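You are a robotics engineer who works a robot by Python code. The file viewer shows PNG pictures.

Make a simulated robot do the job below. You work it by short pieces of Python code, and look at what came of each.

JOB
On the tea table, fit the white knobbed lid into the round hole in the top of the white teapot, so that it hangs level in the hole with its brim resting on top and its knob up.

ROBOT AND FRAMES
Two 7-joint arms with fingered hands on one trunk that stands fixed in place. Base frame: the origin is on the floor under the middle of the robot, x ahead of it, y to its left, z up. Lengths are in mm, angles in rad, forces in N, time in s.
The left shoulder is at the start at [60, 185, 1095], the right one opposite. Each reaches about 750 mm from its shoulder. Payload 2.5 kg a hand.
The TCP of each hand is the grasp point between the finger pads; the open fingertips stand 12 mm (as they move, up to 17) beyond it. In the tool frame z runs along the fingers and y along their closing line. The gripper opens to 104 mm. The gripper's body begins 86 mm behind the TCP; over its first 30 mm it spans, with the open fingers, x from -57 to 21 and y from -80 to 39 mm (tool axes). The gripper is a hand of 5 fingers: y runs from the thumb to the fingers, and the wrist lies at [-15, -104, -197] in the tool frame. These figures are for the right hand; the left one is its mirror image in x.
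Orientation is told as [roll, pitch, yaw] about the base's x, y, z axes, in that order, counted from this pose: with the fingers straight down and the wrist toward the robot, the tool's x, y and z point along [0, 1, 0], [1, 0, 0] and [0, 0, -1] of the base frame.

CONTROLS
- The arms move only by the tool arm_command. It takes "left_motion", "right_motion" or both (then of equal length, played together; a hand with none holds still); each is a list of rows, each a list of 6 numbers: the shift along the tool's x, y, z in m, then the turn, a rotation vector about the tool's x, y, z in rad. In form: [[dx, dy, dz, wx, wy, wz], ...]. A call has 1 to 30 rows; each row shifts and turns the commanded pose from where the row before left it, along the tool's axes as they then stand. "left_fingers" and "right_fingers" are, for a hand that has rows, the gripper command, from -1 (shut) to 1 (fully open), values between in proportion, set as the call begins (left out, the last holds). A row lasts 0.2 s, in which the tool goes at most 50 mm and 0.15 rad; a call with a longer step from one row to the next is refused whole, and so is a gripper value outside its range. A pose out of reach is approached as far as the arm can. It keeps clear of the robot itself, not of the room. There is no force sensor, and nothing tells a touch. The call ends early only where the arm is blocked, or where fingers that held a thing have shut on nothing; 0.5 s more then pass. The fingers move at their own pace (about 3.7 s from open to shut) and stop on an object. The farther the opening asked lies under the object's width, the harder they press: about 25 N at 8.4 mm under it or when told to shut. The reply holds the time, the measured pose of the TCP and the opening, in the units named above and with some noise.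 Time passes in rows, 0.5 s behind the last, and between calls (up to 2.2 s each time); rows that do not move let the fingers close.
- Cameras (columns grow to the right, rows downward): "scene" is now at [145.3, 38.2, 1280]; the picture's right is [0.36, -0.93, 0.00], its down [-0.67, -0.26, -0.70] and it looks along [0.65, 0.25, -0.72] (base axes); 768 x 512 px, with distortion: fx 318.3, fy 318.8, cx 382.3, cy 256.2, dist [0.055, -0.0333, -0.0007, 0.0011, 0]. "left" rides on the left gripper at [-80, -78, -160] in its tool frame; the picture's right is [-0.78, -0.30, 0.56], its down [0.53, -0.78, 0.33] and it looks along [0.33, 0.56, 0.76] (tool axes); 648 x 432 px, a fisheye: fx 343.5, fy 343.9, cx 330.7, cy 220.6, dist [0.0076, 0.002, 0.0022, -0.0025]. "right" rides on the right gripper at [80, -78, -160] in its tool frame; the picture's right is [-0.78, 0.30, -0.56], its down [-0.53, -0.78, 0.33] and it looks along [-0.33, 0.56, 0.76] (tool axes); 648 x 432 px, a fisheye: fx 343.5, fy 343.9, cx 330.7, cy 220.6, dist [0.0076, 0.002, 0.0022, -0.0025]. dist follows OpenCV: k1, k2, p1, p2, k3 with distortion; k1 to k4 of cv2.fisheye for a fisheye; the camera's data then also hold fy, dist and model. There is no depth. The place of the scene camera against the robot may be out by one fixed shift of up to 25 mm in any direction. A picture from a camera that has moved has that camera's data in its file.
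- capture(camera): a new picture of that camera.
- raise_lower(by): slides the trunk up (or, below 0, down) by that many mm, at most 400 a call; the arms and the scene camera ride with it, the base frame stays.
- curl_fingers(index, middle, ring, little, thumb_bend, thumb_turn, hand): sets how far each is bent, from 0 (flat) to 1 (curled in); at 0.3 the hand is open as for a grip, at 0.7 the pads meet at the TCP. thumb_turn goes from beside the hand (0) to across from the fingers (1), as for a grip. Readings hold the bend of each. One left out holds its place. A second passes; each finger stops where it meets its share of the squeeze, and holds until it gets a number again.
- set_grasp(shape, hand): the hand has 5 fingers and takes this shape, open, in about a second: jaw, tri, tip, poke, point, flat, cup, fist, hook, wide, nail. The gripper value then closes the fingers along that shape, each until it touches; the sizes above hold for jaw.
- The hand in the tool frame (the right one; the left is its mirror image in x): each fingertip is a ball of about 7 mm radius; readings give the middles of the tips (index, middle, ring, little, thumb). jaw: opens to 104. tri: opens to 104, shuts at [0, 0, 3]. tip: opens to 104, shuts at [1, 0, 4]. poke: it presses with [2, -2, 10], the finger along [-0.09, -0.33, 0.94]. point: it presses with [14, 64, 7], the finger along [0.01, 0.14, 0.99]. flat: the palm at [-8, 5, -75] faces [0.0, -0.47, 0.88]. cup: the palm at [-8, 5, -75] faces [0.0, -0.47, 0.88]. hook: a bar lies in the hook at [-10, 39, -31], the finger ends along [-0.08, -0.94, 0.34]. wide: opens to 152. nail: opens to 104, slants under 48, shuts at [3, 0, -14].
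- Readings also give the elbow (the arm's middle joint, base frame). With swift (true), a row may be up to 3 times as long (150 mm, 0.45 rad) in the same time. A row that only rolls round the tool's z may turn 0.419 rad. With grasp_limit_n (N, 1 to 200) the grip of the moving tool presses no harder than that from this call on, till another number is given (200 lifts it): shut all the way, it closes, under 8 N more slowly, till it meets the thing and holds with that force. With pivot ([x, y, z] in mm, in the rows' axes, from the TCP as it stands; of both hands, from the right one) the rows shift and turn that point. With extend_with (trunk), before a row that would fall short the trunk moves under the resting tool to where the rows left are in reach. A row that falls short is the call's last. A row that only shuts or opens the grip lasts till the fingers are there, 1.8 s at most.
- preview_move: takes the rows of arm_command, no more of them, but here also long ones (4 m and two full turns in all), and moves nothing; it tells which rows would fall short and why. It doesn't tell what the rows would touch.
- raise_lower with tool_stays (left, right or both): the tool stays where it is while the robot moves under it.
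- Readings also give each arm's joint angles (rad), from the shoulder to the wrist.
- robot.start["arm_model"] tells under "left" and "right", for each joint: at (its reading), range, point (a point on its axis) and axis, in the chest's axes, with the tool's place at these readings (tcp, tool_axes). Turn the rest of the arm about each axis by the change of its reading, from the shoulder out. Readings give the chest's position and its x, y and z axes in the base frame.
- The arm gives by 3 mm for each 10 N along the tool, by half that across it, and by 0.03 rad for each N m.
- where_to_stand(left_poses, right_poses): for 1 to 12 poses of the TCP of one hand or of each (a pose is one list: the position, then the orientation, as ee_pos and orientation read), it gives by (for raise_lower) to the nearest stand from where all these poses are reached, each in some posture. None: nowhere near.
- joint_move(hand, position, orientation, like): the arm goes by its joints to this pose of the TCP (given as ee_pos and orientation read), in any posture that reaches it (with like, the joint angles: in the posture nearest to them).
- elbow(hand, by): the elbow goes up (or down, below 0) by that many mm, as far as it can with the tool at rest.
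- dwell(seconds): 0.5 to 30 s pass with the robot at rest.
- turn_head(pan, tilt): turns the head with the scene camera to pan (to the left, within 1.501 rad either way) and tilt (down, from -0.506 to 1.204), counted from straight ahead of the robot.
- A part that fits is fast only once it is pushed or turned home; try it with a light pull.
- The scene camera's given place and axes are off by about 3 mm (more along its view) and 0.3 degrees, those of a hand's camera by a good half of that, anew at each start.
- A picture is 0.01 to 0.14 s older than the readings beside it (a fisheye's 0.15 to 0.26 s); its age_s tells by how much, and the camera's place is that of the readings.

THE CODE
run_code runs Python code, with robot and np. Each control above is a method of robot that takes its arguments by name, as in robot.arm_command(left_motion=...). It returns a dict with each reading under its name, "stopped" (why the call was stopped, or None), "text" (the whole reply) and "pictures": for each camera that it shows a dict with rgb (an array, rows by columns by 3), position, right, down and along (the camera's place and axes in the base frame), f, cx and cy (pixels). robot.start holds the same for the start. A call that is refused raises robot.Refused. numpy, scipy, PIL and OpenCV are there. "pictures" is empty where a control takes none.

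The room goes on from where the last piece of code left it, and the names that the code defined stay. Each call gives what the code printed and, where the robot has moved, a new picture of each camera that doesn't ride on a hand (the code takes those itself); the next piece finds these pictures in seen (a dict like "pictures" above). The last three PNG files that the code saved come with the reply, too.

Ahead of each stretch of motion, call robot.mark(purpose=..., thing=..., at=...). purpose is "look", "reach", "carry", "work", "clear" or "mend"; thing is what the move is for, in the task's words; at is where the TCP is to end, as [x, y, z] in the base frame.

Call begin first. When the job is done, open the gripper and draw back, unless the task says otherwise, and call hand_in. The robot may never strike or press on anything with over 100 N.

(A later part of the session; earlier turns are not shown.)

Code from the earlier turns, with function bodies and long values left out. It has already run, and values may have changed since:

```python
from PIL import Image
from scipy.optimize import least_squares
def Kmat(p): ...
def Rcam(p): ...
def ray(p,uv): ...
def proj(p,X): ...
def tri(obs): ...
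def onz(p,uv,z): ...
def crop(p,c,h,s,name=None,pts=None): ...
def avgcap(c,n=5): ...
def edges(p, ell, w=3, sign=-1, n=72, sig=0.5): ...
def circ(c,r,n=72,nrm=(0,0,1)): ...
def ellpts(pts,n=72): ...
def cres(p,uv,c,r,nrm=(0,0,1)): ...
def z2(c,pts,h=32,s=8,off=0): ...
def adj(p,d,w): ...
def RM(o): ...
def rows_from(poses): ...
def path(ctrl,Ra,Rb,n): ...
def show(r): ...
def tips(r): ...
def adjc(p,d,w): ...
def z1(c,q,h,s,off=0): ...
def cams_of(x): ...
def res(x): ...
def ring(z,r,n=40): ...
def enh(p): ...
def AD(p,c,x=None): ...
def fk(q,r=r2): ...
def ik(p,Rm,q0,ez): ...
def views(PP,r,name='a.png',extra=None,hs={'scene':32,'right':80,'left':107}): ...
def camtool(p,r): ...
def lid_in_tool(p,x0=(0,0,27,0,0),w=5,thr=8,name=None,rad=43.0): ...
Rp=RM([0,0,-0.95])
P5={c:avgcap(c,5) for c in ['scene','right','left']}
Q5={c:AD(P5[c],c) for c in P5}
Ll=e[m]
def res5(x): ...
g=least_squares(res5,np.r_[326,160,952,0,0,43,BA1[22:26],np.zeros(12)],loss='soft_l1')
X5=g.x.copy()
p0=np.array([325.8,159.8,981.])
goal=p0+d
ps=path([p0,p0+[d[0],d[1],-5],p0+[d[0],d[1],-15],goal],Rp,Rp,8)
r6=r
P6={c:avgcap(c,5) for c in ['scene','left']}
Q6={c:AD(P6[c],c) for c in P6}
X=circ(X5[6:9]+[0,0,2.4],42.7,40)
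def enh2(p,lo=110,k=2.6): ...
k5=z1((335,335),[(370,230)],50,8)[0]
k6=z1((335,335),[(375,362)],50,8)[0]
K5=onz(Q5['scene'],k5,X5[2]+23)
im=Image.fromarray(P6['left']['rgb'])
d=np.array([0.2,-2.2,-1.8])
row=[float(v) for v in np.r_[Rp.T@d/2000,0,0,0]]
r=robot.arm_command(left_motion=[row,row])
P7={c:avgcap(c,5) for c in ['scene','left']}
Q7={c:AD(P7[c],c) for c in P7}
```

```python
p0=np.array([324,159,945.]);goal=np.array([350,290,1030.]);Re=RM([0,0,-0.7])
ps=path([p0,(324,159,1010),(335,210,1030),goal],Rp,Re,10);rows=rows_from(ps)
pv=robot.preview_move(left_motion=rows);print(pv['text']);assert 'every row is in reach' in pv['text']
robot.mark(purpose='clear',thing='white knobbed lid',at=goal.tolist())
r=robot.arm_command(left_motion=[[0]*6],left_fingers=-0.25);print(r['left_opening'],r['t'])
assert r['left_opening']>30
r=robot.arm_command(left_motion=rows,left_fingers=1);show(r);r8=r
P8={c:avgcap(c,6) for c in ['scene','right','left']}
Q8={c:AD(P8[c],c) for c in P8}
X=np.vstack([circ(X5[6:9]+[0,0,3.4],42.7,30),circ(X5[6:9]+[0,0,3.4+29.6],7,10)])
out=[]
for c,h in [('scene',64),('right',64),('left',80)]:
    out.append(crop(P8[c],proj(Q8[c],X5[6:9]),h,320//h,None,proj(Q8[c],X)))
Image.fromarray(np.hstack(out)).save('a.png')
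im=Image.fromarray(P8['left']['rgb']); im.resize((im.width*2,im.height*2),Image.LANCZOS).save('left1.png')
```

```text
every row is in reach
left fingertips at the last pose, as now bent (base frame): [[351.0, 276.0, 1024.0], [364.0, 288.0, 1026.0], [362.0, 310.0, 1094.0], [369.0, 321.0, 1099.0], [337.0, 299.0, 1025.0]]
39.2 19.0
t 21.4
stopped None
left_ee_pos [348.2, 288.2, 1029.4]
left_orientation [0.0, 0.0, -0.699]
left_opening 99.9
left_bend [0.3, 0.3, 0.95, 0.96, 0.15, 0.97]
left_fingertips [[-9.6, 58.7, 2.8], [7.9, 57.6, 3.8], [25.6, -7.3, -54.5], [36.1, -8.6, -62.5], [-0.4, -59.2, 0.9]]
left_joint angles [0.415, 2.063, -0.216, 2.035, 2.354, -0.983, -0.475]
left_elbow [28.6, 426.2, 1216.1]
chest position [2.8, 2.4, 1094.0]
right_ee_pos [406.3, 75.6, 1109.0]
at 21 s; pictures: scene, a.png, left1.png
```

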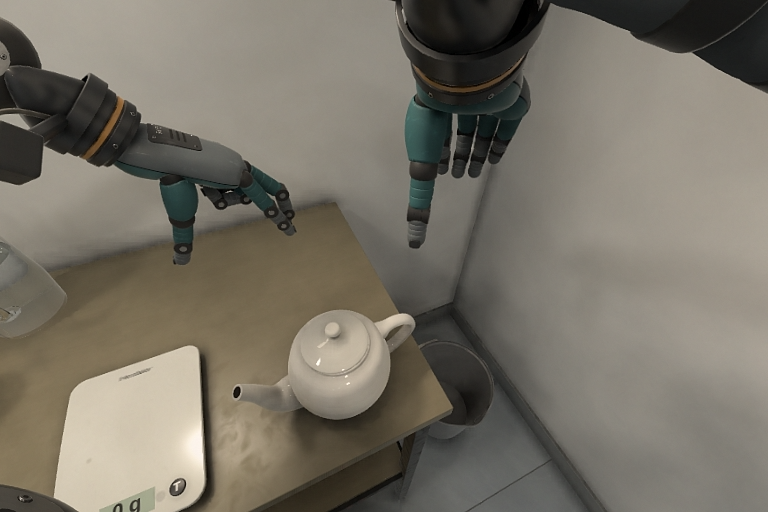

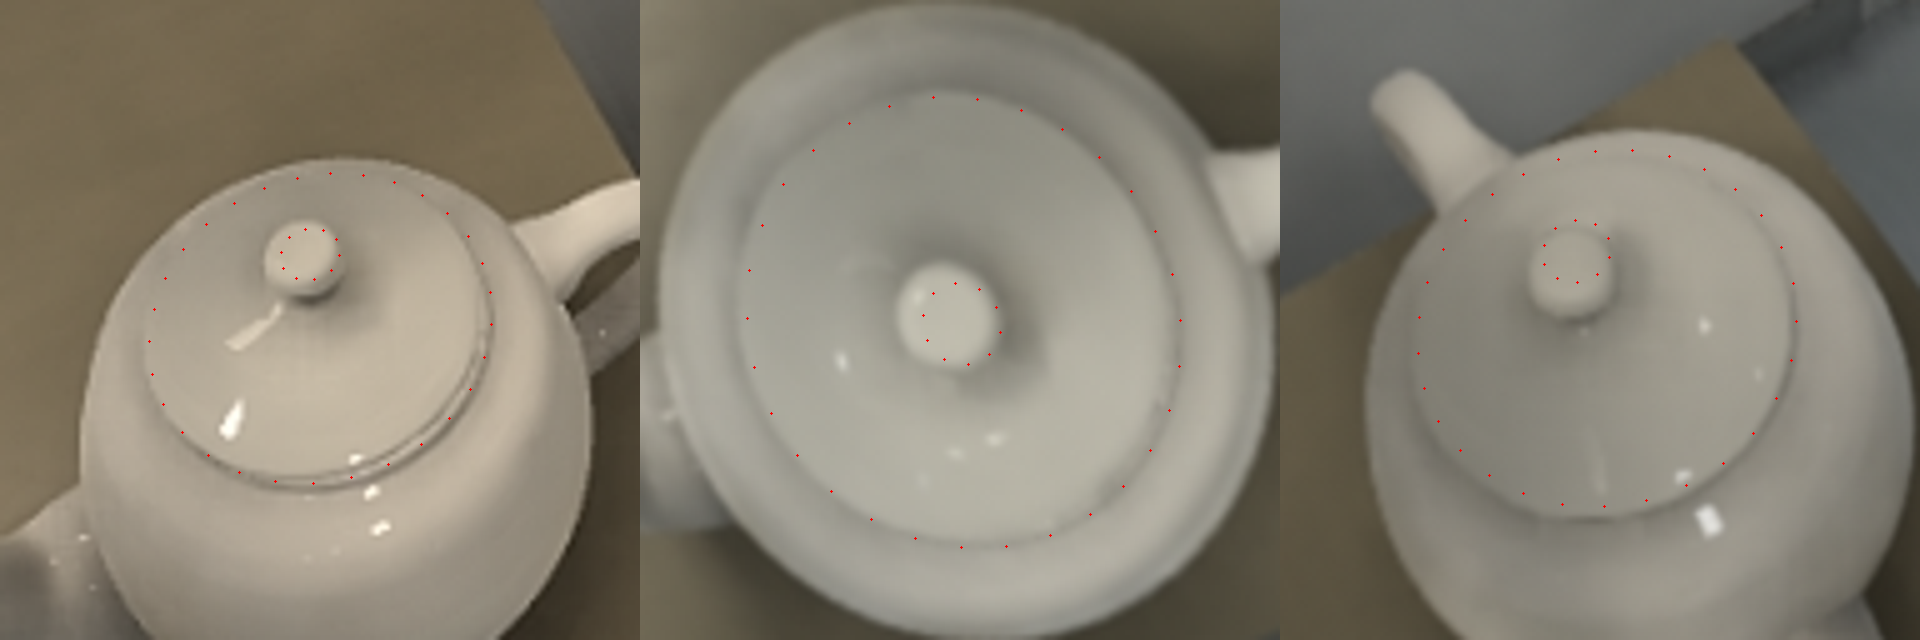

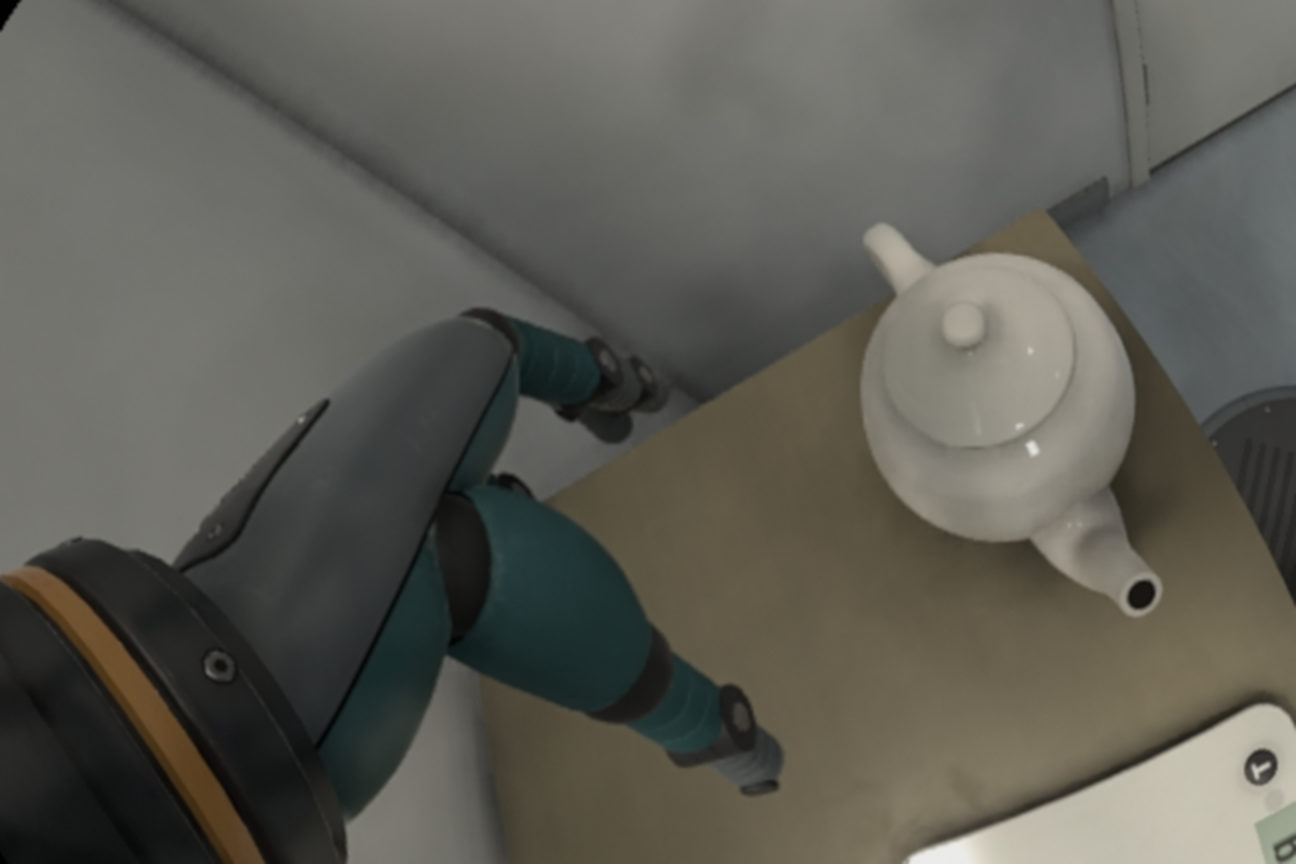

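```python
def zz_(c,h,q,off):
    c0=proj(Q8[c],X5[6:9]);x0,y0=int(c0[0]-h),int(c0[1]-h);s=320//h
    return (np.array(q,float)-[off,0]+.5)/s-.5+[x0,y0]
K,e=tri([(Q8['scene'],zz_('scene',64,(304,251),0)),(Q8['right'],zz_('right',64,(947,314),640)),(Q8['left'],zz_('left',80,(1571,259),1280))])
print('knob top minus hole',K-X5[6:9],e)
br=zz_('right',64,[(738,315),(800,150),(925,91),(1080,145),(1172,320),(1120,485),(965,541),(825,487)],640)
g=least_squares(lambda x:cres(Q8['right'],br,[x[0],x[1],919.5],x[2]),[325,161,43]);print('brim minus hole',g.x-[X5[6],X5[7],0],'knob from above',onz(Q8['right'],zz_('right',64,(947,314),640),944)[:2]-X5[6:8])
```

```text
knob top minus hole [ 0.35  2.22 32.78] [array([-0.3, -0.3]), array([0.8, 0.3]), array([0.2, 0.4])]
brim minus hole [-0.01  1.64 42.83] knob from above [0.14 3.05]
at 21 s; pictures: none, as the robot has not moved
```

Request:
hand_in()

```text
Handed in.
```

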